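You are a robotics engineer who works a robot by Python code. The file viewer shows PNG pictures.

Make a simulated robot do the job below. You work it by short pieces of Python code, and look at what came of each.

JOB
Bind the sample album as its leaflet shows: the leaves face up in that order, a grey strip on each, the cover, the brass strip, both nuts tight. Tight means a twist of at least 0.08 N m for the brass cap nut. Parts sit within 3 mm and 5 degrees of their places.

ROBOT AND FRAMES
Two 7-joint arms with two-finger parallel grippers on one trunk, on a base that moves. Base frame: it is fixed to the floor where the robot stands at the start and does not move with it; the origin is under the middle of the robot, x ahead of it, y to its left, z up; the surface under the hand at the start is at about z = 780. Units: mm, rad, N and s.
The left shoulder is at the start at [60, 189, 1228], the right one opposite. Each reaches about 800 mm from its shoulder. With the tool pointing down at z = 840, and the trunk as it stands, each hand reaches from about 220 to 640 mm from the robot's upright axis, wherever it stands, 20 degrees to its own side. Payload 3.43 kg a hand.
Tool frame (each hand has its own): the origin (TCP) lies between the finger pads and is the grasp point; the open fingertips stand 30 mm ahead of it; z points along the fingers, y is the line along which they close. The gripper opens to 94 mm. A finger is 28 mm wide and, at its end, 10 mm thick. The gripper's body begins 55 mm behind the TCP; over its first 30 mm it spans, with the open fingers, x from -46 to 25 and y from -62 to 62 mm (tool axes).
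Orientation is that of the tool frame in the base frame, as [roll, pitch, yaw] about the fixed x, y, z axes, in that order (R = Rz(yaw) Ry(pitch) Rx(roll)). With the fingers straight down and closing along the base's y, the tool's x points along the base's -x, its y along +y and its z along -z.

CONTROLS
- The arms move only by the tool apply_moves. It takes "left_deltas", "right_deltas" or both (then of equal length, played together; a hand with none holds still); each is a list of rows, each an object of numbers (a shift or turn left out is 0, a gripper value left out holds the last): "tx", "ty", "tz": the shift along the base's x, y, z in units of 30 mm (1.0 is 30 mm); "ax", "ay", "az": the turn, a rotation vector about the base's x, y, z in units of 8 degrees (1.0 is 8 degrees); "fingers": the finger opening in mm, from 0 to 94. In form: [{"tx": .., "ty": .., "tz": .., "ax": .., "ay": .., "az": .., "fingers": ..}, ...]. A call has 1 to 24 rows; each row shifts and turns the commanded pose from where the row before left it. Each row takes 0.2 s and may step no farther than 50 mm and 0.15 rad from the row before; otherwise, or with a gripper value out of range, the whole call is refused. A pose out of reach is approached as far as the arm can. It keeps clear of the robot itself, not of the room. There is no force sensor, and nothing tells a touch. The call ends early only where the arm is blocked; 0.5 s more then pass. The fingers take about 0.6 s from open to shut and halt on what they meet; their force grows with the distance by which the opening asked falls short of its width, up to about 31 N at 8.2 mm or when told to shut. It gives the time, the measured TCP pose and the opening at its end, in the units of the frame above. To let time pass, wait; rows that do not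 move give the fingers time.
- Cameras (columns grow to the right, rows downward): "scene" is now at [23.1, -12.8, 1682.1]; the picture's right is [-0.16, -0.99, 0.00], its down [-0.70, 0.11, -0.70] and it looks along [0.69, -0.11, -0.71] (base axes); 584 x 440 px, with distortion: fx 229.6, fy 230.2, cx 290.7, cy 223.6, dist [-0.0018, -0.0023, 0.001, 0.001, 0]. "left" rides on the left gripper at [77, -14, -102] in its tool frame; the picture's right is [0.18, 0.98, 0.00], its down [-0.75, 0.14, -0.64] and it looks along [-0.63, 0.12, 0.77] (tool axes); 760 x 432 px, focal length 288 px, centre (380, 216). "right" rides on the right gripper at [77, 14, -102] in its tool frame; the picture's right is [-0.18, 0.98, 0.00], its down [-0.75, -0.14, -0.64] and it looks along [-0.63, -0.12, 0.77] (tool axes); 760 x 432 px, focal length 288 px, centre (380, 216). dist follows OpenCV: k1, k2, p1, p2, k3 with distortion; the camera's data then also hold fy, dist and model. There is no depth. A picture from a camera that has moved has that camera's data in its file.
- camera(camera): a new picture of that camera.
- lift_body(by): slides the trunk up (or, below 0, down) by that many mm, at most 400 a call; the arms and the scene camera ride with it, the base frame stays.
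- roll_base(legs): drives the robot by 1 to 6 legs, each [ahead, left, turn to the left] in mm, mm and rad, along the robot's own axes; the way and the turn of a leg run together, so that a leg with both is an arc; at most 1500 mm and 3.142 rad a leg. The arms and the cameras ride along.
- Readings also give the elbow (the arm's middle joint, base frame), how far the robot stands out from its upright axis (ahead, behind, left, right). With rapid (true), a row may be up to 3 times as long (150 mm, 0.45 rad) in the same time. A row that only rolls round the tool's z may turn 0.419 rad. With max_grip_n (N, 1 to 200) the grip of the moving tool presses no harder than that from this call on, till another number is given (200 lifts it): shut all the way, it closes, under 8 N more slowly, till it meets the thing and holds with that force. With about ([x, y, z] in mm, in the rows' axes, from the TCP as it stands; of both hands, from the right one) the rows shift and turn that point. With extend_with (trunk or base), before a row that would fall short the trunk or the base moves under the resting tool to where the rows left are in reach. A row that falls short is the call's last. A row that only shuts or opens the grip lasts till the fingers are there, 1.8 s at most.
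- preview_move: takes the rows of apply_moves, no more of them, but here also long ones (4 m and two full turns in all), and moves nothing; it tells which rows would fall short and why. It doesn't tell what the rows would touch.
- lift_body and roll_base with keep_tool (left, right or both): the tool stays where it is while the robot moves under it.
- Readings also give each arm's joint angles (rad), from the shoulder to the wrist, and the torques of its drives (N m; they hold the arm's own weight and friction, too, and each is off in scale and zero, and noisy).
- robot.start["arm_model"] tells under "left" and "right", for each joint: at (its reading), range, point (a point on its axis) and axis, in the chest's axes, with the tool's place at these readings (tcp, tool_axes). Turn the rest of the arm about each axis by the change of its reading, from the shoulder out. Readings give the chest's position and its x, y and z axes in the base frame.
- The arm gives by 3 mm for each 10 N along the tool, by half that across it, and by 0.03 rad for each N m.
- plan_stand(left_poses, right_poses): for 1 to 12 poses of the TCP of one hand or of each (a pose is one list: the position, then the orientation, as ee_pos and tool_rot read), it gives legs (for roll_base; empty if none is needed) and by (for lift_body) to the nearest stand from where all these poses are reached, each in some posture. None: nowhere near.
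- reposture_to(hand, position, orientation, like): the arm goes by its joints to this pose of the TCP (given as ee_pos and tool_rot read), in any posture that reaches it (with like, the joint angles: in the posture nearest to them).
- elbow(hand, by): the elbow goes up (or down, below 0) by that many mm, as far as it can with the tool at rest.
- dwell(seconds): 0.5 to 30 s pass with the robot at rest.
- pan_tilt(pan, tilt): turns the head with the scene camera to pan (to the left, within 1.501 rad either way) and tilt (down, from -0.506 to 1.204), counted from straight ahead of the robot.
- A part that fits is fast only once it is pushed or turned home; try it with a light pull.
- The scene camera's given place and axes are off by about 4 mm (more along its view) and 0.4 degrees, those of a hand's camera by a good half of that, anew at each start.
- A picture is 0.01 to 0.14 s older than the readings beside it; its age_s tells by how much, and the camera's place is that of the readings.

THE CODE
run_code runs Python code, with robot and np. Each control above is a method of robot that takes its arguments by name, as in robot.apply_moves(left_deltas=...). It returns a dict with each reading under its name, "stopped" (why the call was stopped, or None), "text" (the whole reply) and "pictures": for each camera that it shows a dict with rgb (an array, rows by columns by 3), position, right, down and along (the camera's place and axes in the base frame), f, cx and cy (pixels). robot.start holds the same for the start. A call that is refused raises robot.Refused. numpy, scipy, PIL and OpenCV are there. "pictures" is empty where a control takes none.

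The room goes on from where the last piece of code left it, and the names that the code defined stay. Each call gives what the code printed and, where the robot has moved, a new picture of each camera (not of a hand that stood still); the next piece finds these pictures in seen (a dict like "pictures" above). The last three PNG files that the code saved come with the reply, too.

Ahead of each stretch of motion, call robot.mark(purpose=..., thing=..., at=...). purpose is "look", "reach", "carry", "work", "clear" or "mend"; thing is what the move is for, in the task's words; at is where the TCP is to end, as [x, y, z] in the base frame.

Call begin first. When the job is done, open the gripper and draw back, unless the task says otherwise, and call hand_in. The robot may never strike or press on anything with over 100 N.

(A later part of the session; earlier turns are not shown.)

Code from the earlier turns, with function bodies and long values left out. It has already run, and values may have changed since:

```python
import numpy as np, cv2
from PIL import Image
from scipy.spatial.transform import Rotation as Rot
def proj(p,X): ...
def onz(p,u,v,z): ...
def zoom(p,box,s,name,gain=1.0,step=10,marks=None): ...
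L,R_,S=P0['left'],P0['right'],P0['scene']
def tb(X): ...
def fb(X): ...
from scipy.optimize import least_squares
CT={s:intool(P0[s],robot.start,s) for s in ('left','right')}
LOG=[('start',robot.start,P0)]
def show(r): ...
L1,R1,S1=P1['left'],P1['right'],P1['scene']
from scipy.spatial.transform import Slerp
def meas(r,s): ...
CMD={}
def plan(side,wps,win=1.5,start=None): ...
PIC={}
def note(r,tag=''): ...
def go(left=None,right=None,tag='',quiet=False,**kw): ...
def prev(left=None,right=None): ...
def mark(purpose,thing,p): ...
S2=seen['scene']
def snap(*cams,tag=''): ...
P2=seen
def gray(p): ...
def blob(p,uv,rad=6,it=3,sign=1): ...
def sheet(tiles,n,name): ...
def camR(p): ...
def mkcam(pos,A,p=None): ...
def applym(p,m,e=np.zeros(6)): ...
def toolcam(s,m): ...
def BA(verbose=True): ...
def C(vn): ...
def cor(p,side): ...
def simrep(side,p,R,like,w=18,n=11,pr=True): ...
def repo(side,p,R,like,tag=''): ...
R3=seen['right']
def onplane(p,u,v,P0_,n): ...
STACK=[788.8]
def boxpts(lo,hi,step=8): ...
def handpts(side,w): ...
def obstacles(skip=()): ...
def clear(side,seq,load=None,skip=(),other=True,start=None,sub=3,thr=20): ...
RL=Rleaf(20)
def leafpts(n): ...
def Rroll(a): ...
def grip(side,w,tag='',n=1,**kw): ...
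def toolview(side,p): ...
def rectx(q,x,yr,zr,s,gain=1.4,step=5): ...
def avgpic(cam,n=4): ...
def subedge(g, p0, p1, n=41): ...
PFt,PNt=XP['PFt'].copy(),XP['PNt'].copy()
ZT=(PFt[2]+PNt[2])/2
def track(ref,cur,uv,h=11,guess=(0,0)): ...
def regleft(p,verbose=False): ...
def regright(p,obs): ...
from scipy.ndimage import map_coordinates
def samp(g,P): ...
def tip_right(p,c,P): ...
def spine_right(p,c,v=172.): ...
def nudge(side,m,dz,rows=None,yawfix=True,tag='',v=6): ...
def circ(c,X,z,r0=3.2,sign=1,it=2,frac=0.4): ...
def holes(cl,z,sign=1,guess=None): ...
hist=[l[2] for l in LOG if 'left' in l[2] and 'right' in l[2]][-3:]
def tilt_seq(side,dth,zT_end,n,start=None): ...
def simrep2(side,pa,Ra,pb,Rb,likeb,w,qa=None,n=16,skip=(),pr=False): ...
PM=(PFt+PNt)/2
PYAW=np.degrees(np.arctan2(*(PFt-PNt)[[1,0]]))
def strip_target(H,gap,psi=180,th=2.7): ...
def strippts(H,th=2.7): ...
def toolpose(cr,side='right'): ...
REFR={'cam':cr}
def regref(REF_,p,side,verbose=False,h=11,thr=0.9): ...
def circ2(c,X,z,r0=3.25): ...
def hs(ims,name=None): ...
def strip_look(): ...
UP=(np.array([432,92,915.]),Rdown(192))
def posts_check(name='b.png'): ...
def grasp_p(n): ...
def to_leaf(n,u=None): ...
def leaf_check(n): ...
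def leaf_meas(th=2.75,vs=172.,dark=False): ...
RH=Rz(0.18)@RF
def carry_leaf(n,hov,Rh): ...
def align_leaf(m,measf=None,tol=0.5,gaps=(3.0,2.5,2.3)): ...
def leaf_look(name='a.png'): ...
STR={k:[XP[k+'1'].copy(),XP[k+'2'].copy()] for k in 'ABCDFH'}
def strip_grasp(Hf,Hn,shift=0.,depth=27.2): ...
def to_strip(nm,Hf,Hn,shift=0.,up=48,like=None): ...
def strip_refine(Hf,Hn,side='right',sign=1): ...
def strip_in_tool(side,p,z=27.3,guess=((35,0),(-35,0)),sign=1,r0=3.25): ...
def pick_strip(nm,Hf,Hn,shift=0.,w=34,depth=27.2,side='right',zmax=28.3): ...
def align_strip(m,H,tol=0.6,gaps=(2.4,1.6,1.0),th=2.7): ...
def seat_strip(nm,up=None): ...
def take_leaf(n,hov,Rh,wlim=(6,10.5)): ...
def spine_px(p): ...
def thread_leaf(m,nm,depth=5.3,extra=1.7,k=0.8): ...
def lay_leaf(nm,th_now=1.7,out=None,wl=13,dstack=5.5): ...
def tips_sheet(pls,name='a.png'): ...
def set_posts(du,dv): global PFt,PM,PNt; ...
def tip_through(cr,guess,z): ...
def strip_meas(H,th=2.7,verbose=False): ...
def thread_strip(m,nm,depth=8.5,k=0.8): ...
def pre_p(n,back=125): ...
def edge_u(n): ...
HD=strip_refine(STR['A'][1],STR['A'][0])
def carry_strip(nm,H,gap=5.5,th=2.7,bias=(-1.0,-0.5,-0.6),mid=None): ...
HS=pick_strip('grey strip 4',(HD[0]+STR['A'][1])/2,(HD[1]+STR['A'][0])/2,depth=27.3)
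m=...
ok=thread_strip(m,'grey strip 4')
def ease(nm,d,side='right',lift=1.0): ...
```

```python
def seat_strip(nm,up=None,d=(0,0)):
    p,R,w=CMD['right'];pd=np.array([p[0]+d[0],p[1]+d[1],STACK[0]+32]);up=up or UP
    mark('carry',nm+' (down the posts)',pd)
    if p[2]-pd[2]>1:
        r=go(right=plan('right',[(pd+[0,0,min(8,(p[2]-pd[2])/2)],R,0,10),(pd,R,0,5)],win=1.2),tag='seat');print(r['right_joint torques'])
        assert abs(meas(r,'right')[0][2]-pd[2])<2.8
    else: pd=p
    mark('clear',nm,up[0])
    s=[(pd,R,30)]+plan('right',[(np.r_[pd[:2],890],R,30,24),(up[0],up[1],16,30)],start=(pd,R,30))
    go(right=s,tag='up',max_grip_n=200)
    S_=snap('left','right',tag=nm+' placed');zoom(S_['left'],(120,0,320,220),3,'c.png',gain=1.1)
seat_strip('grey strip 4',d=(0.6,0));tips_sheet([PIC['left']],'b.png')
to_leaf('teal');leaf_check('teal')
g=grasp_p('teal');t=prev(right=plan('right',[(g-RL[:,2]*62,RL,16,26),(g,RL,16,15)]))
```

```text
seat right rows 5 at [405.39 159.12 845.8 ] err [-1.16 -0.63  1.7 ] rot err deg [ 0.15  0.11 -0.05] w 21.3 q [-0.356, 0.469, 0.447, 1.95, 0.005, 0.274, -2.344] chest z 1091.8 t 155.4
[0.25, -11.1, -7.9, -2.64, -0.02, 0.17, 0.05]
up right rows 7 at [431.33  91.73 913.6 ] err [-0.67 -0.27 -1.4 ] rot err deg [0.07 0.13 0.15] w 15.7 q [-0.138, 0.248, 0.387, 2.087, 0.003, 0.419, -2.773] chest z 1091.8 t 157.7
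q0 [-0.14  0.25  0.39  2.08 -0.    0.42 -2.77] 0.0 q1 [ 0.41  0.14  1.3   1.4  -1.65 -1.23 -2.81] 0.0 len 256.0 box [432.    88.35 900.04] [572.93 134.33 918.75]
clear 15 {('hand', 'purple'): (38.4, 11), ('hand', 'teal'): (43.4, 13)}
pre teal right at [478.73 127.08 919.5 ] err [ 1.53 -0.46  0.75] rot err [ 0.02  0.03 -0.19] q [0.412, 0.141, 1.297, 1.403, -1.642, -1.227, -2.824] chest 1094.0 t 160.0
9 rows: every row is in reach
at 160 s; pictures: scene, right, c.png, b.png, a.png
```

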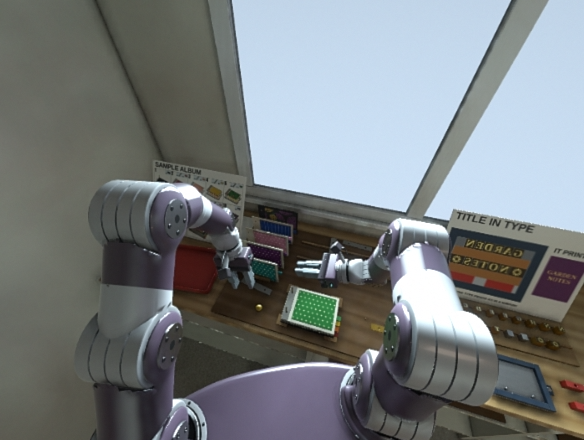

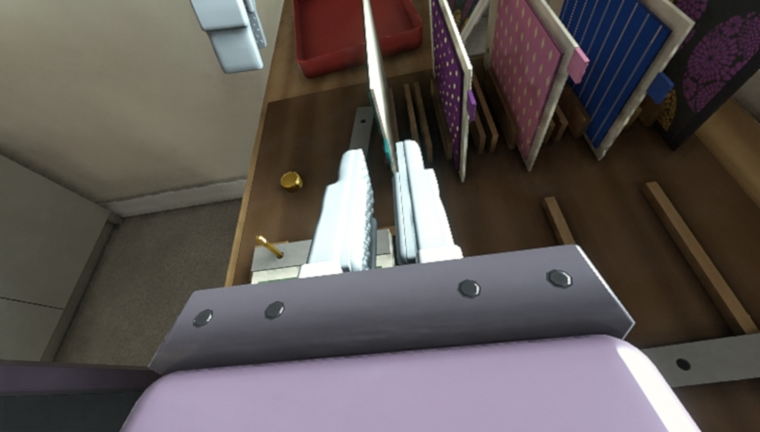

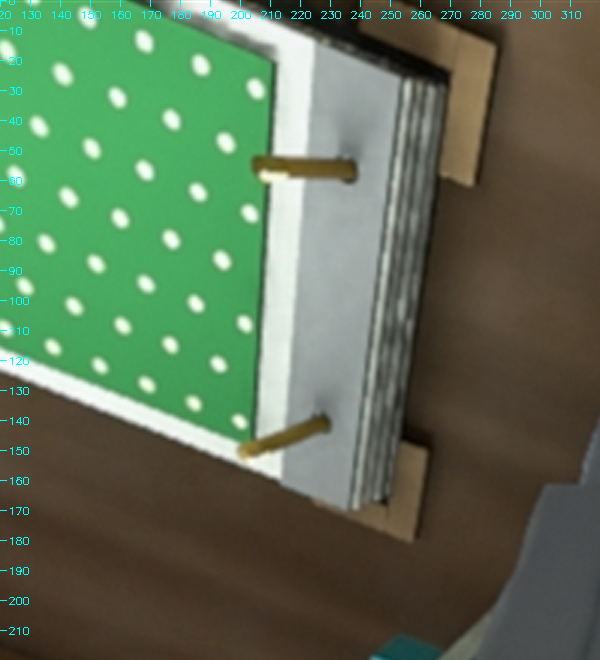

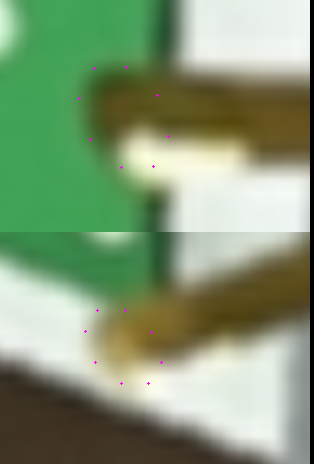

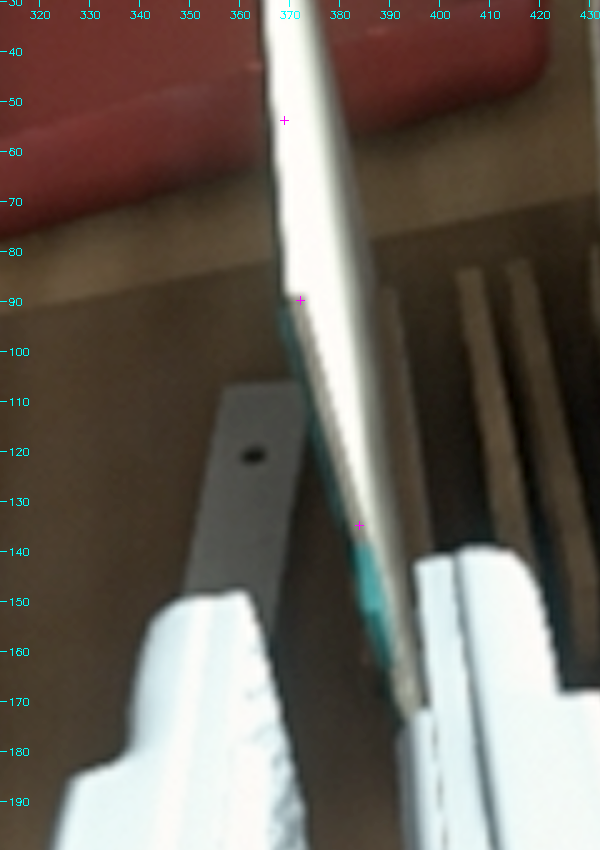

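```python
def carry_leaf(n,hov,Rh):
    u=CMD['right'][0][0]
    if u>590:
        return [([u,241,900],RL,0,13),([u,53,908],RL,0,42),([u-0.45*(u-hov[0]),28,914],Rroll(55),0,40,0.145),([hov[0],hov[1],hov[2]+18],Rh,0,40,0.145),(hov,Rh,0,7)]
    u2=max(u,497);z=912 if STACK[0]<815 else 920
    return [([u,243,900],RL,0,13),([u2,205,908],RL,0,26),([u2,30,z],RL,0,44),([u2-1,-5,z+6],Rroll(10),0,35,0.145),([u2-0.4*(u2-hov[0]),-3,z],Rroll(60),0,40,0.145),([hov[0],hov[1]-3,hov[2]+18],Rh,0,40,0.145),(hov,Rh,0,7)]
set_posts(-0.75,-0.4)
take_leaf('teal',np.array([433.9,24.7,855.5]),RH)
m=leaf_meas()
if np.linalg.norm(m['off'][:,:2],axis=1).max()>0.7: nudge('right',m,2.6-m['gap'].min(),yawfix=abs(m['yaw'])>0.6,tag='align',v=2.5);m=leaf_meas()
```

```text
clear 9 {}
clear 23 {('hand', 'stack'): (7.1, 22), ('load', 'board'): (1.5, 0), ('load', 'bench'): (7.0, 0), ('load', 'postF'): (8.7, 22), ('load', 'postN'): (8.7, 22), ('load', 'comb'): (0.0, 0)}
32 rows: every row is in reach
at teal right rows 9 at [476.72 245.33 878.2 ] err [-0.48  0.33  2.2 ] rot err deg [0.02 0.03 0.1 ] w 15.7 q [0.04, 0.353, 1.299, 1.185, -1.29, -1.119, -2.831] chest z 1094.0 t 162.2
close right rows 1 at [476.67 245.2  878.4 ] err [-0.53  0.2   2.4 ] rot err deg [0.07 0.09 0.09] w 9.1 q [0.04, 0.353, 1.299, 1.187, -1.29, -1.119, -2.831] chest z 1094.0 t 162.7
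hover right rows 23 at [434.89  23.63 855.7 ] err [ 0.99 -1.07  0.2 ] rot err deg [ 0.04  0.2  -0.12] w 9.0 q [0.723, 0.887, 0.946, 1.173, -2.196, -1.651, -1.459] chest z 1094.0 t 167.8
gap [5.67 5.71] off near [-1.36 -0.11] far [-0.81 -0.08] yaw 0.03 | by spacing gap 7.09 [(3.13, 0.07), (2.88, 0.12)]
align right rows 3 at [434.94  23.76 851.5 ] err [-0.05 -1.03 -0.93] rot err deg [-0.    0.3  -0.12] w 9.0 q [0.724, 0.901, 0.944, 1.164, -2.196, -1.651, -1.459] chest z 1093.2 t 168.7
gap [3.03 2.12] off near [-1.19 -0.2 ] far [-0.48 -0.43] yaw -0.19 | by spacing gap 4.44 [(3.1, 0.05), (3.14, 0.1)]
at 169 s; pictures: scene, right, b.png, a.png
```

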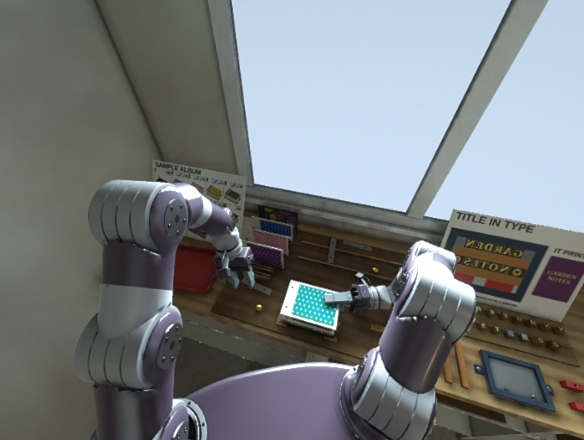

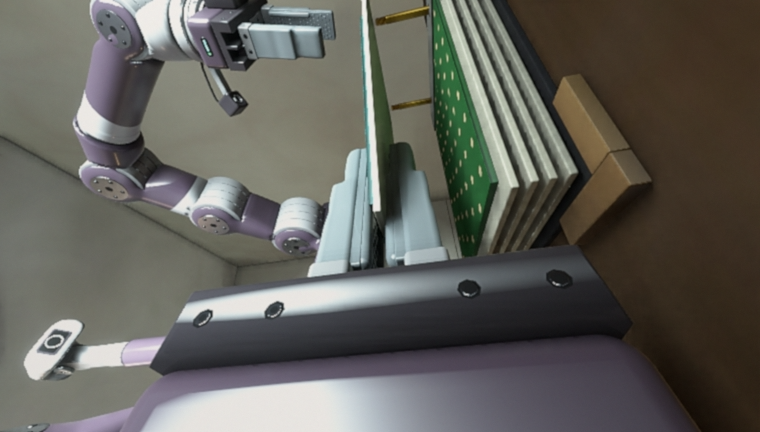

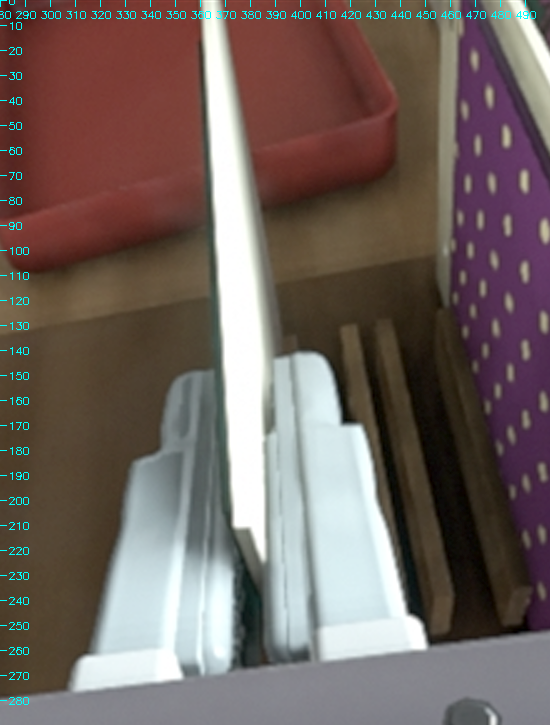

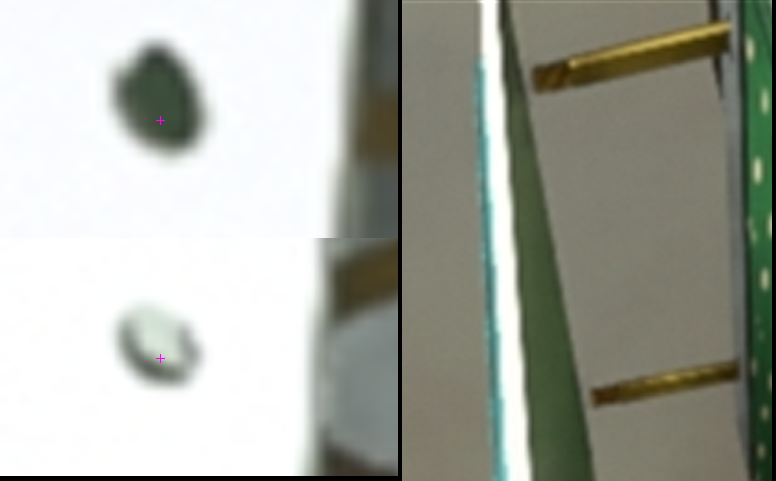

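```python
def spine_left(cl,z,v0=173.,dark=False):
    g=gray(cl);us=np.array([352,358,386,392,398,404,410,416,422,456,462.]);vs=np.arange(-5,4,0.05)+v0;out=[]
    for u in us:
        X=np.stack(np.broadcast_arrays((u+np.arange(-2,3))[:,None],vs[None,:],z),-1);uv=proj(cl,fb(X));I=map_coordinates(g,[uv[...,1],uv[...,0]],order=3,mode='nearest').mean(0)
        bg=np.median(I[:25]);k=np.argmax(abs(I-bg)>(12 if dark else 35));out.append(vs[k])
    out=np.array(out);s=least_squares(lambda x:x[0]+x[1]*(us-407.9)-out,[out.mean(),0],loss='cauchy',f_scale=0.1);return s.x[0],np.degrees(s.x[1])-PYAW,np.median(abs(s.fun))
print('red ref (yaw by holes 0.13, hole v %.2f)'%(160.85+1.75),spine_left(regleft(hist[1]['left']),ZT+2.35+2.75))
print('teal',spine_left(regleft(PIC['left']),ZT+2.5+2.75),'posts v',PM[1])
```

```text
red ref (yaw by holes 0.13, hole v 162.60) (np.float64(174.49564226091627), np.float64(0.14817992319707957), np.float64(0.03198738129475487))
teal (np.float64(172.04698947809388), np.float64(0.36077782354849464), np.float64(0.041733658562293385)) posts v 160.44793898544802
at 169 s; pictures: none, as the robot has not moved
```

```python
m['off'][:,:2]=[[-1.05,-0.5],[-1.05,-0.1]];m['gap']=np.array([2.5,2.5])
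fl=thread_leaf(m,'teal leaf',k=0.75)
```

```text
thread right rows 6 at [436.61  24.45 844.3 ] err [ 0.83 -0.7  -0.33] rot err deg [-0.14 -0.19 -0.17] w 9.0 q [0.719, 0.909, 0.942, 1.154, -2.194, -1.621, -1.454] chest z 1093.2 t 170.1
[0.0, -12.38, -6.24, -0.66, 0.13, -1.15, 0.01]
flex px [ 0.07  0.02 -0.08 -0.11 -0.13]
at 170 s; pictures: scene, right, a.png
```

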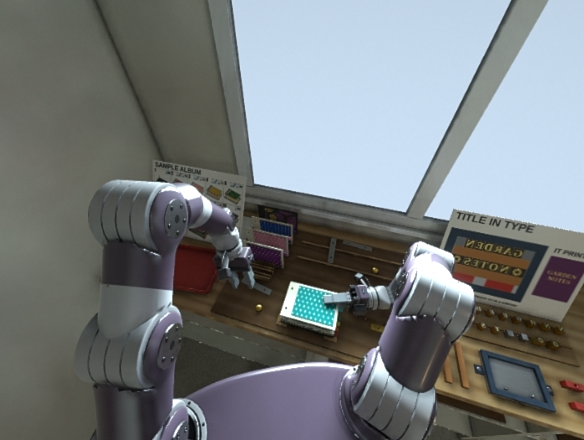

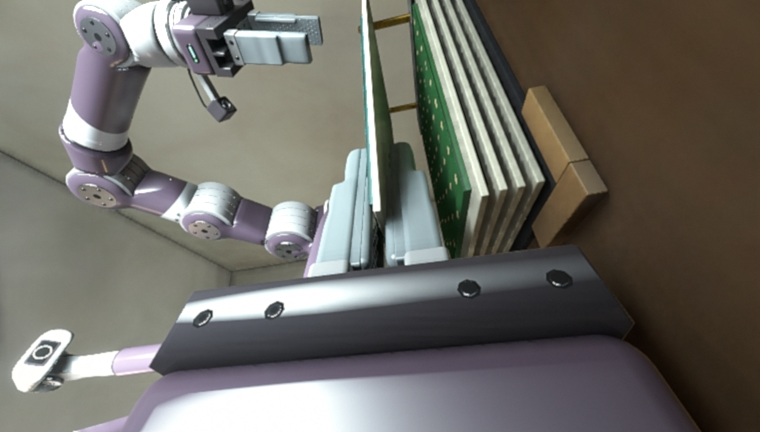

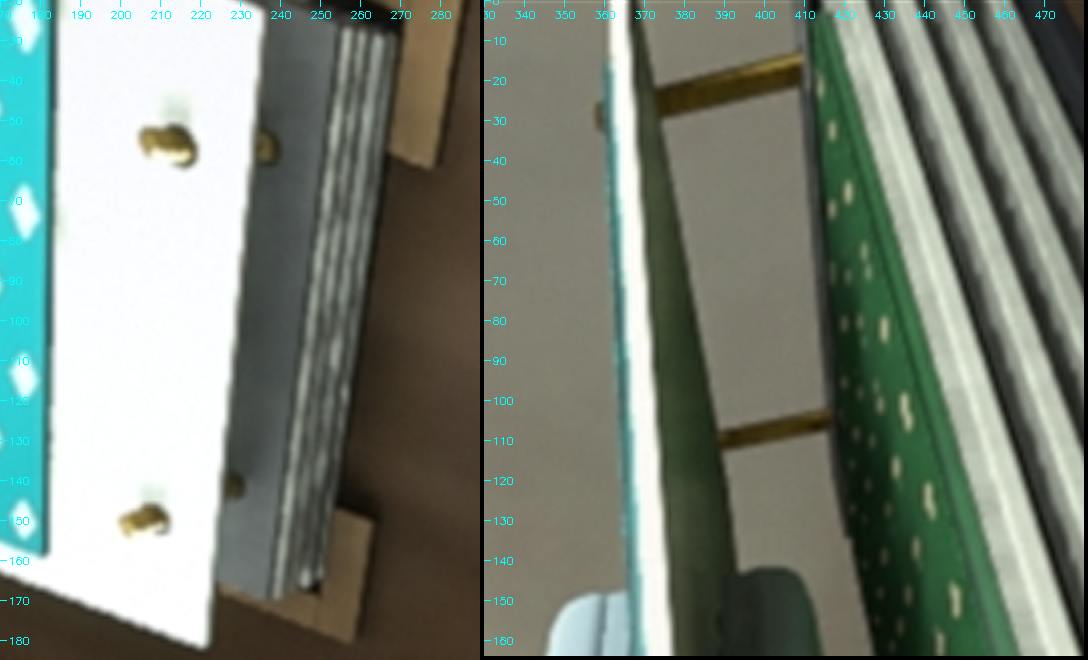

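```python
lay_leaf('teal leaf');tips_sheet([PIC['left']],'c.png')
def uzplane(p,name,gain=1.4,v=0,ur=(700,950),zr=(760,1100),s=2):
    us=ur[0]+np.arange((ur[1]-ur[0])*s)/s;zs=zr[1]-np.arange((zr[1]-zr[0])*s)/s
    X=np.stack(np.broadcast_arrays(us[None,:],float(v),zs[:,None]),-1);uv=np.nan_to_num(proj(p,fb(X)),nan=-9).astype(np.float32)
    im=cv2.remap(p['rgb'],uv[...,0],uv[...,1],cv2.INTER_CUBIC);im=np.ascontiguousarray((255*(im/255.)**(1/gain)).astype(np.uint8))
    for u in range(ur[0],ur[1],50):
        cv2.putText(im,str(u),((u-ur[0])*s,12),0,0.4,(0,255,255))
        for z in range(800,zr[1],50): cv2.drawMarker(im,((u-ur[0])*s,(zr[1]-z)*s),(0,255,255),cv2.MARKER_CROSS,5,1);cv2.putText(im,str(z),(0,(zr[1]-z)*s),0,0.4,(0,255,255))
    return im
hs([uzplane(cor(R3,'right'),None,v=200),uzplane(S2,None,v=60),uzplane(cor(P2['left'],'left'),None,v=-60)],'b.png')
```

```text
lower right rows 7 at [435.37  27.51 843.3 ] err [-0.41  0.16 -0.7 ] rot err deg [ 0.24  0.14 -0.22] w 20.0 q [0.705, 0.808, 0.962, 1.222, -2.199, -1.501, -1.389] chest z 1093.2 t 171.8
[0.03, -12.65, -6.91, -0.77, 0.12, -1.13, 0.06] 9.693778943525693 19.799999999999955
clear 10 {('hand', 'stack'): (6.5, 0)}
out right rows 10 at [438.96 -72.93 880.4 ] err [-1.04 -0.93 -1.6 ] rot err deg [ 0.07  0.42 -0.26] w 34.1 q [0.827, 0.372, 0.913, 1.463, -2.578, -1.164, -0.96] chest z 1093.2 t 174.5
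at 175 s; pictures: scene, right, a.png, c.png, b.png
```

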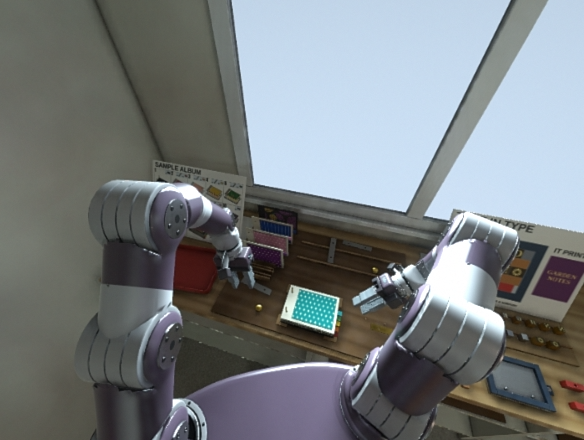

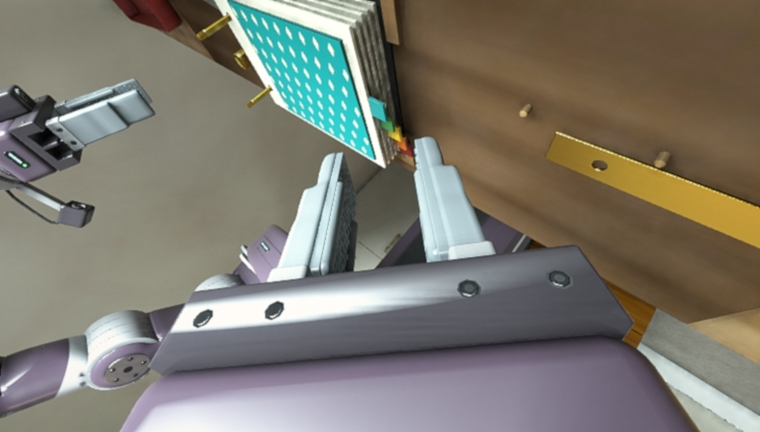

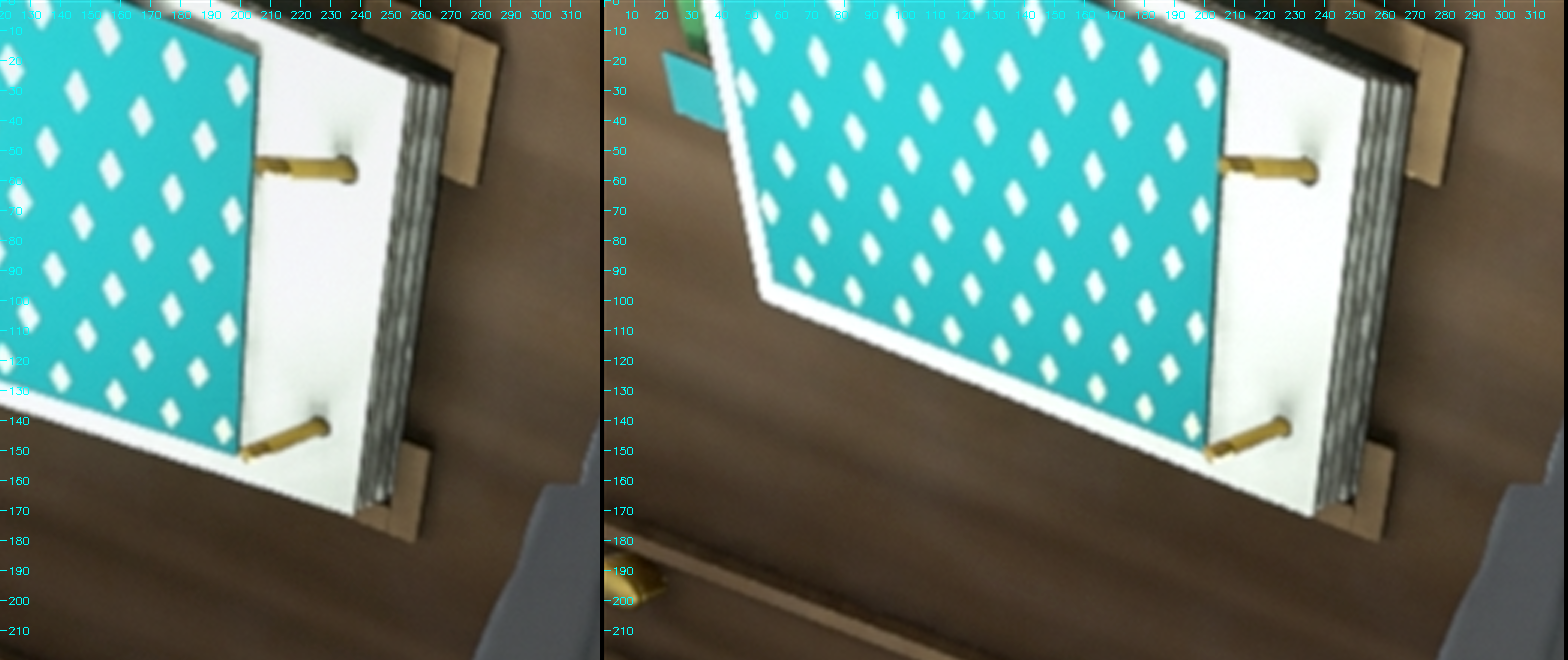

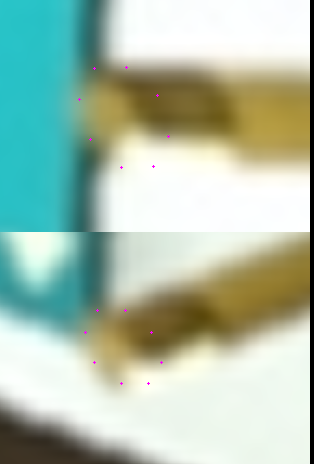

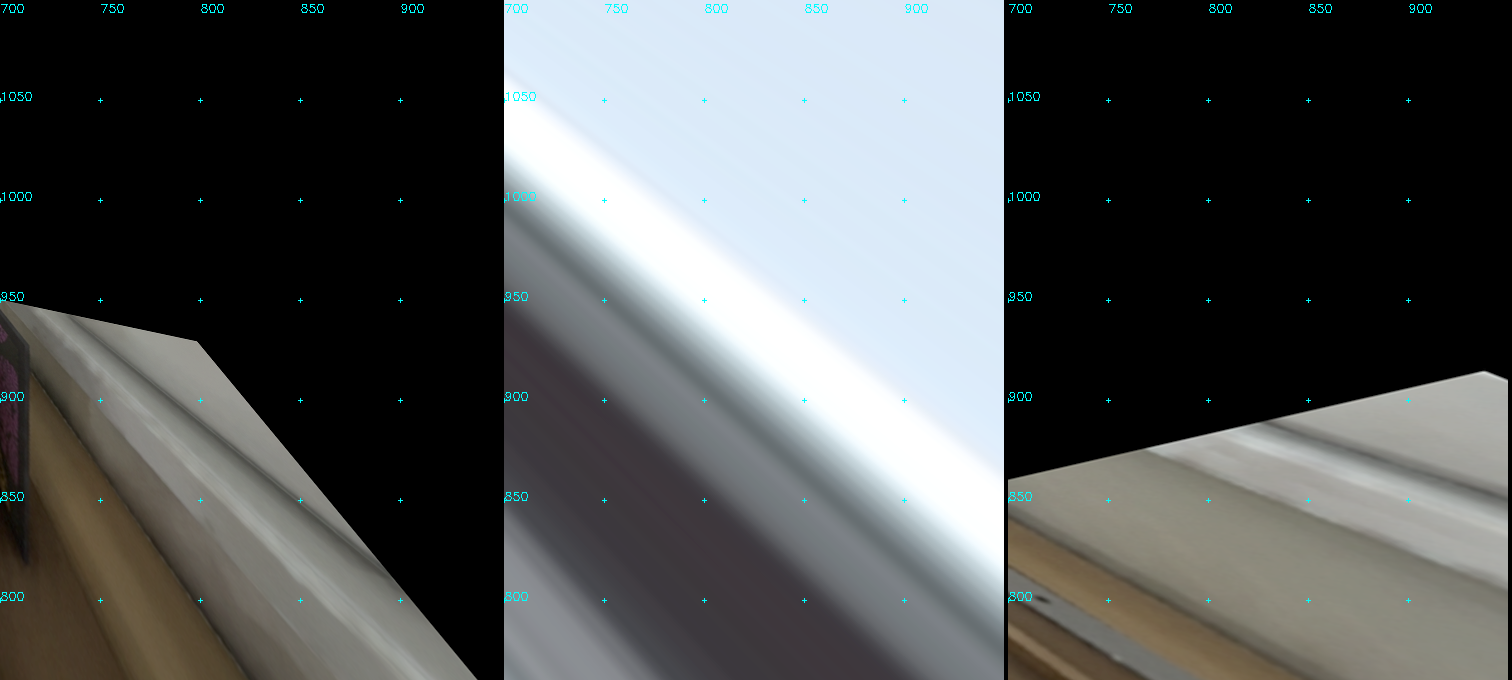

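```python
rp=[(i,l[0],tb(l[2]['right']['position']).round()) for i,l in enumerate(LOG) if 'right' in l[2] and tb(l[2]['right']['position'])[0]>570]
print(rp)
def wallview(p,vr,s=1.6,u=813):
    # project on the vertical plane u=const: rows z, columns v
    vs=vr[1]-np.arange(int((vr[1]-vr[0])*s))/s;zs=1000-np.arange(int(250*s))/s
    X=np.stack(np.broadcast_arrays(float(u),vs[None,:],zs[:,None]),-1);uv=np.nan_to_num(proj(p,fb(X)),nan=-9).astype(np.float32)
    im=cv2.remap(p['rgb'],uv[...,0],uv[...,1],cv2.INTER_CUBIC);im=np.ascontiguousarray((255*(im/255.)**(1/1.2)).astype(np.uint8))
    for z in range(760,1000,20): cv2.putText(im,str(z),(0,int((1000-z)*s)+4),0,0.35,(0,255,255));cv2.line(im,(24,int((1000-z)*s)),(32,int((1000-z)*s)),(0,255,255))
    o=tb(p['position']);cv2.putText(im,'cam u%d z%d'%(o[0],o[2]),(40,12),0,0.45,(0,255,255));return im
sel=[cor(R3,'right'),cor(P2['left'],'left'),cor(R1,'right'),S]
for i,t,p in rp:
    if p[0]>690 or (abs(p[0]-589)<4 and p[2]>960): sel.append(cor(LOG[i][2]['right'],'right'))
rows=[wallview(p,(-350,500)) for p in sel[:6]]
Image.fromarray(np.vstack(rows[:3])).save('a.png');Image.fromarray(np.vstack(rows[3:])).save('b.png')
```

```text
[(3, 'watch', array([ 586.,   10., 1083.])), (4, 'pre red', array([ 644.,   70., 1018.])), (5, 'at red', array([642., 158., 987.])), (6, 'red closed', array([645., 158., 988.])), (7, '', array([644., 175., 981.])), (8, 'red closed', array([645., 175., 982.])), (48, '', array([ 649.,   47., 1029.])), (49, '', array([708., 177., 982.])), (55, '', array([ 587., -108.,  973.])), (56, '', array([ 588., -109.,  924.])), (57, '', array([ 588., -109.,  926.])), (63, '', array([ 585.,   58., 1024.])), (64, '', array([586., 175., 981.])), (70, '', array([629., 129., 976.])), (71, '', array([633., 130., 929.])),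 (72, '', array([633., 129., 928.]))]
at 175 s; pictures: a.png, b.png
```

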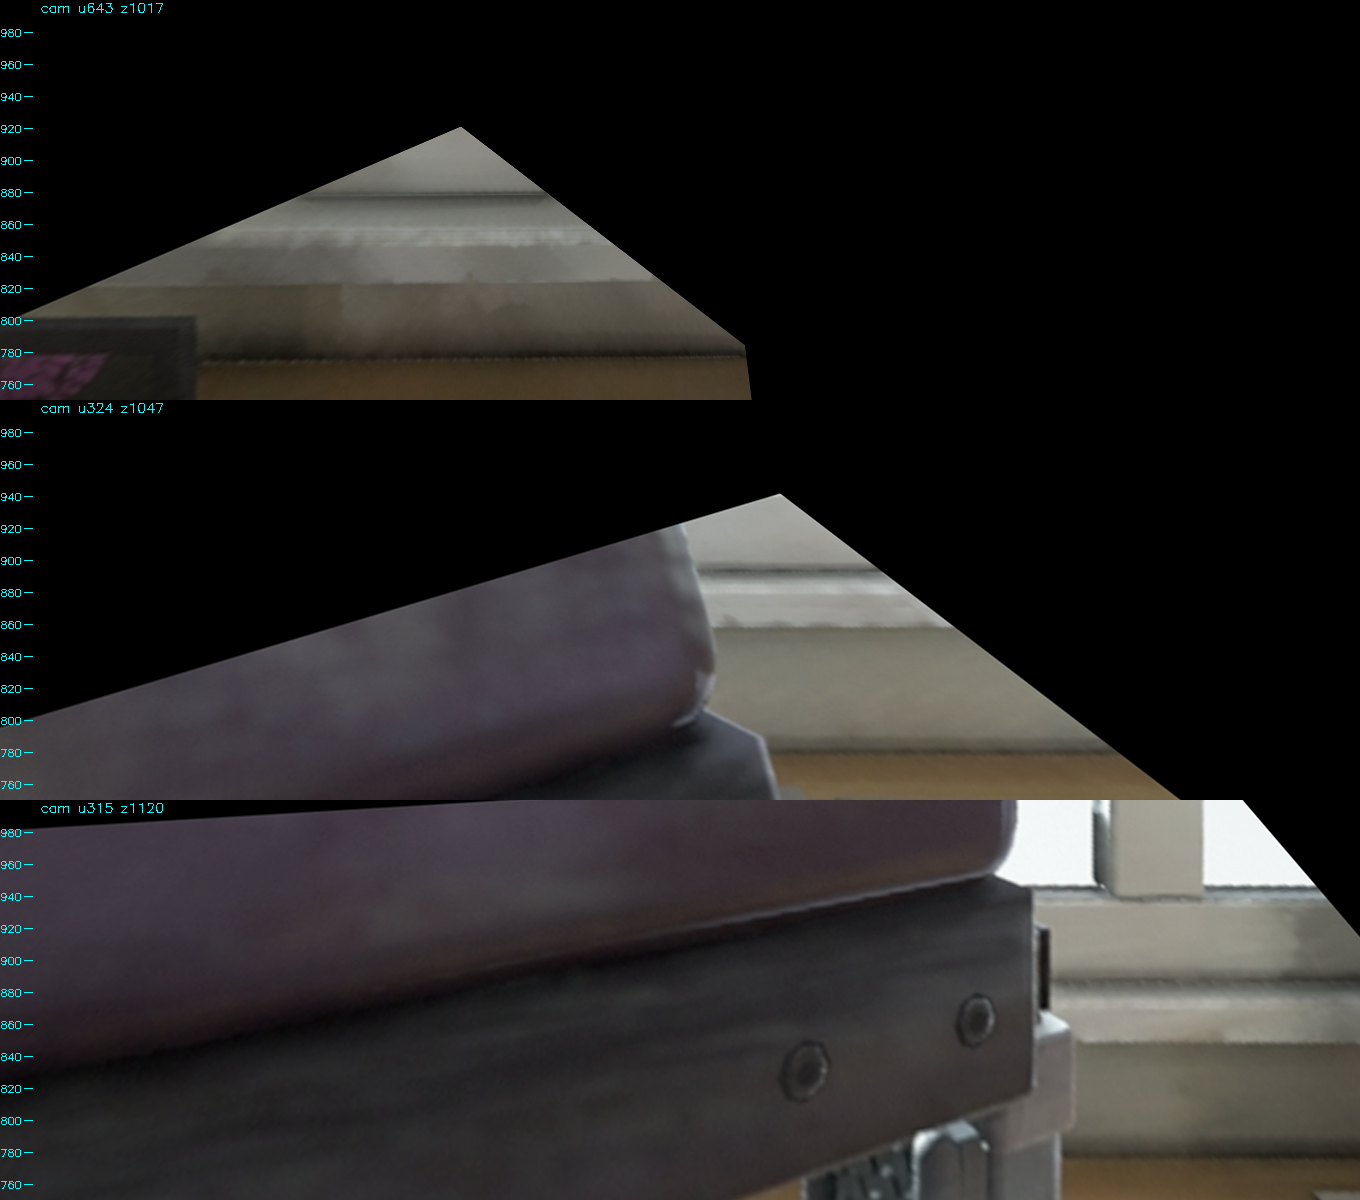

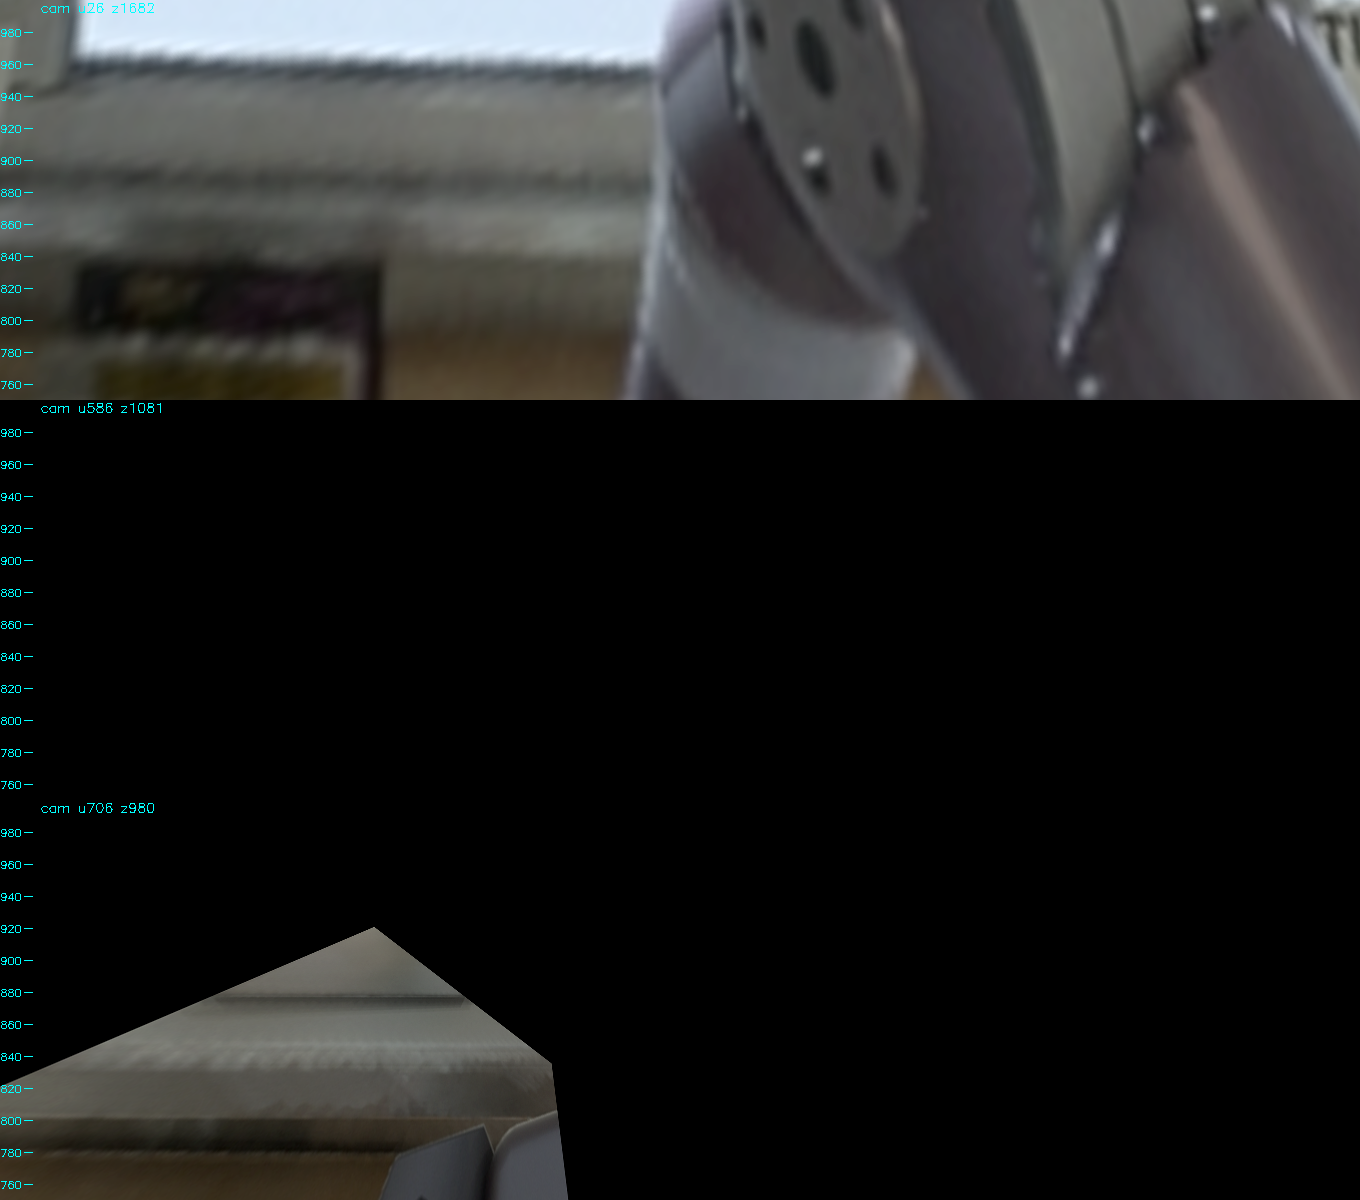

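```python
tc=toolview('right',R3)
for uv in [(191,290.3),(150.5,367),(578,245.3),(633.5,323),(163,378),(619,336),(122,431),(700,431)]: print(uv,onz(dict(tc,position=tc['position'][[1,2,0]],right=tc['right'][[1,2,0]],down=tc['down'][[1,2,0]],along=tc['along'][[1,2,0]]),*uv,25.))
def wall_profile(p,vr,u=813):
    zs=np.arange(770,930,0.5);vs=np.linspace(*vr,30);X=np.stack(np.broadcast_arrays(float(u),vs[None,:],zs[:,None]),-1);uv=proj(p,fb(X))
    ok=np.isfinite(uv).all(-1)&(uv[...,0]>1)&(uv[...,0]<758)&(uv[...,1]>1)&(uv[...,1]<430);I=np.where(ok,samp(gray(p),np.nan_to_num(uv)),np.nan)
    return zs,np.nanmean(I,1)
E=[]
for p,vr,z0 in [(cor(R3,'right'),(130,230),823),(cor(LOG[49][2]['right'],'right'),(260,330),802),(C('L2'),(-30,20),858),(C('R1'),(-320,-200),848),(cor(LOG[48][2]['right'],'right'),(130,230),815)]:
    zs,I=wall_profile(p,vr);d=np.gradient(I);k=np.nanargmax(np.where(abs(zs-z0)<7,d,-9));o=tb(p['position']);E.append((o[0],o[2],zs[k]));print(o,zs[k],round(d[k],1))
E=np.array(E);sl_=(E[:,2]-E[:,1])/(813-E[:,0]);x=np.linalg.lstsq(np.c_[np.ones(len(E)),sl_],E[:,2],rcond=None)[0];print('sill lower edge z',x[0],'u',813-x[1],E[:,2]-x[0]-sl_*x[1])
pic=LOG[[i for i,l in enumerate(LOG) if l[0]=='red hover'][0]][2]['right']
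pl=[l[2]['left'] for l in LOG if 'left' in l[2]]
zoom([l[2]['right'] for l in LOG if l[0]=='' and 'right' in l[2] and abs(tb(l[2]['right']['position'])[2]-847)<4 and tb(l[2]['right']['position'])[0]>500][0],(0,0,300,170),5,'a.png',gain=1.2)
```

```text
(191, 290.3) [-45.98 -56.39  25.  ]
(150.5, 367) [-44.73 -75.22  25.  ]
(578, 245.3) [ 46.34 -57.21  25.  ]
(633.5, 323) [ 46.2  -75.14  25.  ]
(163, 378) [-40.31 -77.62  25.  ]
(619, 336) [ 42.83 -77.07  25.  ]
(122, 431) [-42.9  -86.08  25.  ]
(700, 431) [ 44.9  -89.93  25.  ]
[ 643.34   71.36 1017.6 ] 823.5 4.8
[706.78 178.07 981.  ] 801.0 3.9
[ 324.15  296.96 1047.37] 857.0 8.3
[ 316.48   65.12 1121.15] 850.0 8.1
[ 647.7    48.52 1028.3 ] 820.0 6.6
sill lower edge z 873.4440391621946 u 770.1497812471724 [-0.92  0.17  0.24 -0.04  0.55]
at 175 s; pictures: a.png
```

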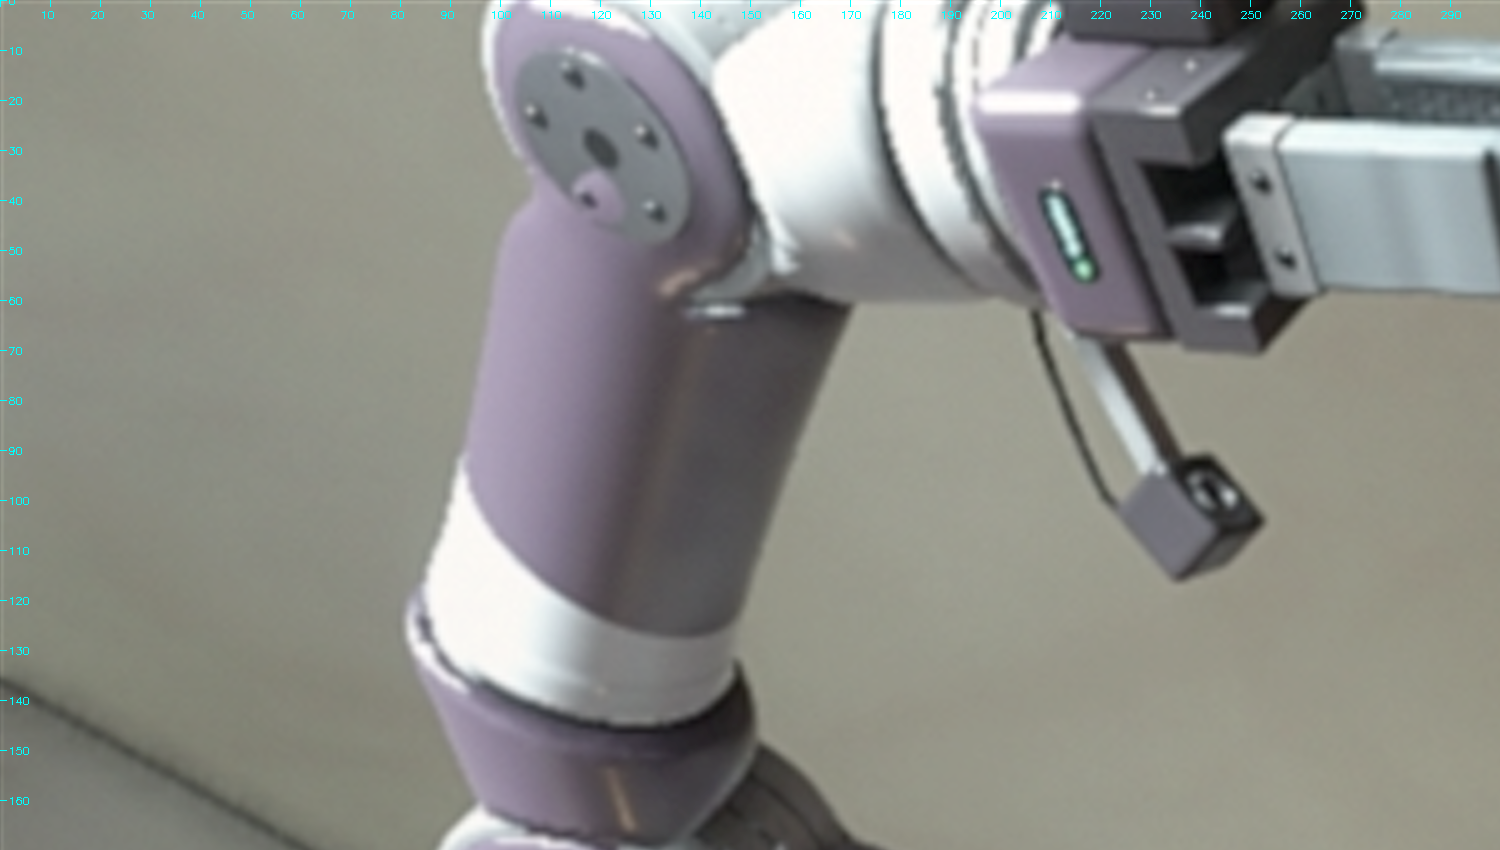

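```python
_ob=obstacles
def obstacles(skip=()):
    O=_ob(skip);O['wall']=([812,-900,700],[900,900,880]);O['sill']=([769,-900,873],[900,900,901]);O['frame']=([786,-900,900],[900,900,2000]);return O
def handpts(side,w):
    P=[]
    for s in (-1,1):
        a=boxpts([-14,w/2,0],[14,w/2+10.5,30],7);b=boxpts([-14,w/2,-41],[14,w/2+15,2],9);c=boxpts([-15,w/2,-58],[15,w/2+17,-41],9);P+=[a*[1,s,1],b*[1,s,1],c*[1,s,1]]
    P.append(boxpts([-25,-46.5,-102],[25,46.5,-55],8));P.append(boxpts([-46,-28,-102],[-25,28,-55],10))
    P.append([[r_*np.cos(a),r_*np.sin(a),z] for a in np.arange(0,6.28,0.25) for z,r_ in [(z,45 if z>-165 else 55) for z in range(-105,-260,-12)]])
    c=CT[side]['position'];P.append(boxpts(c-[20,18,25],c+[20,18,12],10))
    return np.concatenate(P)
g,R=strip_grasp(STR['B'][1],STR['B'][0])
for p in (g-R[:,2]*48,g-R[:,2]*60+[-70,-10,0]):
    q1,o=simrep2('right',*CMD['right'][:2],p,R,[0.15,0.9,0.25,1.35,0,0.55,-2.9],34)
```

```text
q0 [ 0.83  0.37  0.91  1.46 -2.58 -1.17 -0.96] 0.0 q1 [ 0.17  0.84  0.21  1.34 -0.05  0.64 -2.88] 0.0 len 443.0 box [440.   -72.   870.93] [742.23  57.29 890.28]
clear 15 {('hand', 'board'): (43.1, 2), ('hand', 'wall'): (39.6, 8), ('hand', 'rails'): (29.5, 2), ('hand', 'leafletR'): (33.9, 0), ('hand', 'sill'): (0.0, 8), ('hand', 'frame'): (12.8, 11)}
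q0 [ 0.83  0.37  0.91  1.46 -2.58 -1.17 -0.96] 0.0 q1 [ 0.15  0.6   0.31  1.66 -0.07  0.46 -2.83] 0.0 len 370.0 box [440.   -72.   876.35] [684.35  47.23 892.83]
clear 15 {('hand', 'stack'): (43.9, 0), ('hand', 'rails'): (35.4, 3), ('hand', 'leafletR'): (39.0, 0)}
at 175 s; pictures: none, as the robot has not moved
```

```python
mark('reach','grey strip 5',p);repo('right',p,R,q1,'pre B')
def pick_strip(nm,Hf,Hn,shift=0.,w=34,depth=27.2,side='right',zmax=28.3,via=None,R=None,g=None):
    if R is None: g,R=strip_grasp(Hf,Hn,shift,depth)
    mark('reach',nm,g)
    s=plan(side,(via or [])+[(g-R[:,2]*12,R,w,18),(g,R,w,6)]);o=clear(side,s,thr=10,skip=('board','bench','rails'))
    assert all(v[0]>3 for v in o.values()) and 'every row' in prev(**{side:s})
    r=go(**{side:s},tag='down');print(r[side+'_joint torques'])
    gs=((35-shift,0),(-35-shift,0))
    pr=snap(side)[side];H,info=strip_in_tool(side,pr,guess=gs);print(H.ravel(),info);ims=[zoom(pr,(300,0,470,270),3,None,gain=1.3)]
    if H[0,2]<zmax and abs(H[:,1]).max()<w/2-11.5:
        r=grip(side,0,'close',max_grip_n=16);pr=snap(side)[side];H,info=strip_in_tool(side,pr,guess=gs);print(H.ravel(),info);ims.append(zoom(pr,(300,0,470,270),3,None,gain=1.3));hs(ims,'b.png')
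        assert 19<r[side+'_gripper_width']<23
        return H
    hs(ims,'b.png');raise RuntimeError('not deep enough')
def strip_meas(H,th=2.7,verbose=False):
    S_=snap('left','right');cr=regref(REFR,S_['right'],'right',verbose);cl=regleft(S_['left'])
    pt,Rt=toolpose(cr);Hw=H@Rt.T+pt;zr=Hw[1,2]+0.7
    try: T,rt,et,nt=tip_through(cr,PFt,ZT-0.7-0.5)
    except Exception: T,rt,et,nt=PFt,0,0,0
    dT=(T-PFt)[:2] if (abs(rt-2.3)<0.2 and nt>=20) else np.array([-0.5,0.4])
    X,rad,e_,n=circ2(cl,Hw[1]+[0.5,0,0],zr);o=tb(cl['position'])
    offr=(Hw[::-1]-[PNt,PFt])[:,:2]-dT
    X2=o+(X-o)*(PNt[1]+offr[0,1]-o[1])/(X-o)[1];gap=(X2[2]+zr)/2-th-ZT;X3=o+(X-o)*(gap+th+ZT-o[2])/(X-o)[2]
    off=offr.copy();off[:,0]=(offr[:,0].mean()+X3[0]-PNt[0])/2;off[:,1]+=0.3*(X3[1]-PNt[1]-offr[0,1]);yaw=np.degrees((off[1,1]-off[0,1])/70)
    print('tip',dT,round(rt,2),round(et,2),nt,'right off',offr.ravel(),'left off',(X3-PNt)[:2],round(rad,2),'z',round(zr,1),round(X2[2],1),'-> off',off.ravel(),'gap',round(gap,2),'yaw',round(yaw,2))
    pr=S_['right'];m3=proj(cl,fb([PNt[0],PNt[1],X3[2]]));a=proj(cr,fb(Hw[0]));b=proj(cr,fb(Hw[1]))
    hs([zoom(pr,(a[0]-15,a[1]-15,a[0]+15,a[1]+15),12,None,step=0,marks=[proj(cr,fb(T)),a]),zoom(pr,(b[0]-15,b[1]-15,b[0]+15,b[1]+15),12,None,step=0,marks=[b]),zoom(S_['left'],(188,42,218,72),12,None,step=0,marks=[m3,proj(cl,fb(X3))])],'a.png')
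    return dict(gap=np.array([gap]),off=off,yaw=yaw,H=Hw)
g,R=strip_grasp(STR['B'][1],STR['B'][0],-8,27.2)
HS=pick_strip('grey strip 5',STR['B'][1],STR['B'][0],shift=-8,depth=27.2,via=[(g-R[:,2]*38,R,34,26)])
carry_strip('grey strip 5',HS,bias=(-0.5,-0.9,-0.3))
m=strip_meas(HS)
if np.linalg.norm(m['off'],axis=1).max()>0.6: nudge('right',m,2.0-m['gap'].min(),yawfix=abs(m['yaw'])>0.5,tag='align',v=2.5);m=strip_meas(HS)
```

```text
pre B right at [594.71  47.9  882.1 ] err [-0.51  0.67 -0.75] rot err [-0.04  0.15 -0.09] q [0.143, 0.632, 0.22, 1.724, -0.068, 0.456, -2.82] chest 1090.9 t 177.5
clear 8 {}
8 rows: every row is in reach
down right rows 8 at [664.13  57.52 822.  ] err [-0.06  0.34 -0.33] rot err deg [-0.04  0.26 -0.09] w 34.1 q [0.166, 0.976, 0.155, 1.37, -0.052, 0.531, -2.859] chest z 1097.8 t 179.3
[0.36, -16.7, -9.72, -4.3, -0.07, -0.1, 0.04]
[ 42.95  -0.53  26.19 -27.05  -0.08  26.19] [(3.31, 0.04, 48), (3.3, 0.05, 48)]
close right rows 1 at [664.13  57.3  822.3 ] err [-0.07  0.11 -0.03] rot err deg [ 0.08  0.15 -0.08] w 21.0 q [0.168, 0.972, 0.157, 1.374, -0.051, 0.527, -2.862] chest z 1097.8 t 180.3
[ 42.82  -0.2   25.56 -27.18   0.02  25.56] [(3.35, 0.05, 48), (3.23, 0.04, 48)]
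clear 15 {('hand', 'board'): (6.7, 0), ('hand', 'postN'): (9.4, 14), ('hand', 'rails'): (0.0, 0), ('load', 'board'): (4.1, 0), ('load', 'bench'): (9.6, 0), ('load', 'postF'): (4.8, 14), ('load', 'postN'): (4.8, 14), ('load', 'rails'): (0.0, 0)}
15 rows: every row is in reach
strip hover right rows 15 at [397.49 160.12 876.7 ] err [-1.36  0.6  -2.33] rot err deg [0.15 0.11 0.07] w 21.0 q [-0.374, 0.426, 0.367, 2.03, 0.003, 0.318, -2.32] chest z 1097.4 t 183.6
tip [-0.78  0.29] 2.35 0.03 25 right off [ 0.32 -0.19  0.36 -0.32] left off [ 0.72 -0.05] 3.42 z 851.9 851.5 -> off [ 0.53 -0.15  0.53 -0.28] gap 3.46 yaw -0.1
align right rows 2 at [396.93 161.52 876.6 ] err [-1.38  1.78 -0.97] rot err deg [ 0.15 -0.    0.18] w 21.0 q [-0.377, 0.426, 0.368, 2.033, 0.002, 0.312, -2.316] chest z 1097.4 t 184.3
tip [-0.5  0.4] 2.51 0.03 25 right off [-0.9  -0.67 -0.86 -0.78] left off [-0.08 -0.37] 3.38 z 851.3 850.5 -> off [-0.48 -0.58 -0.48 -0.69] gap 2.63 yaw -0.09
at 184 s; pictures: scene, right, b.png, a.png
```

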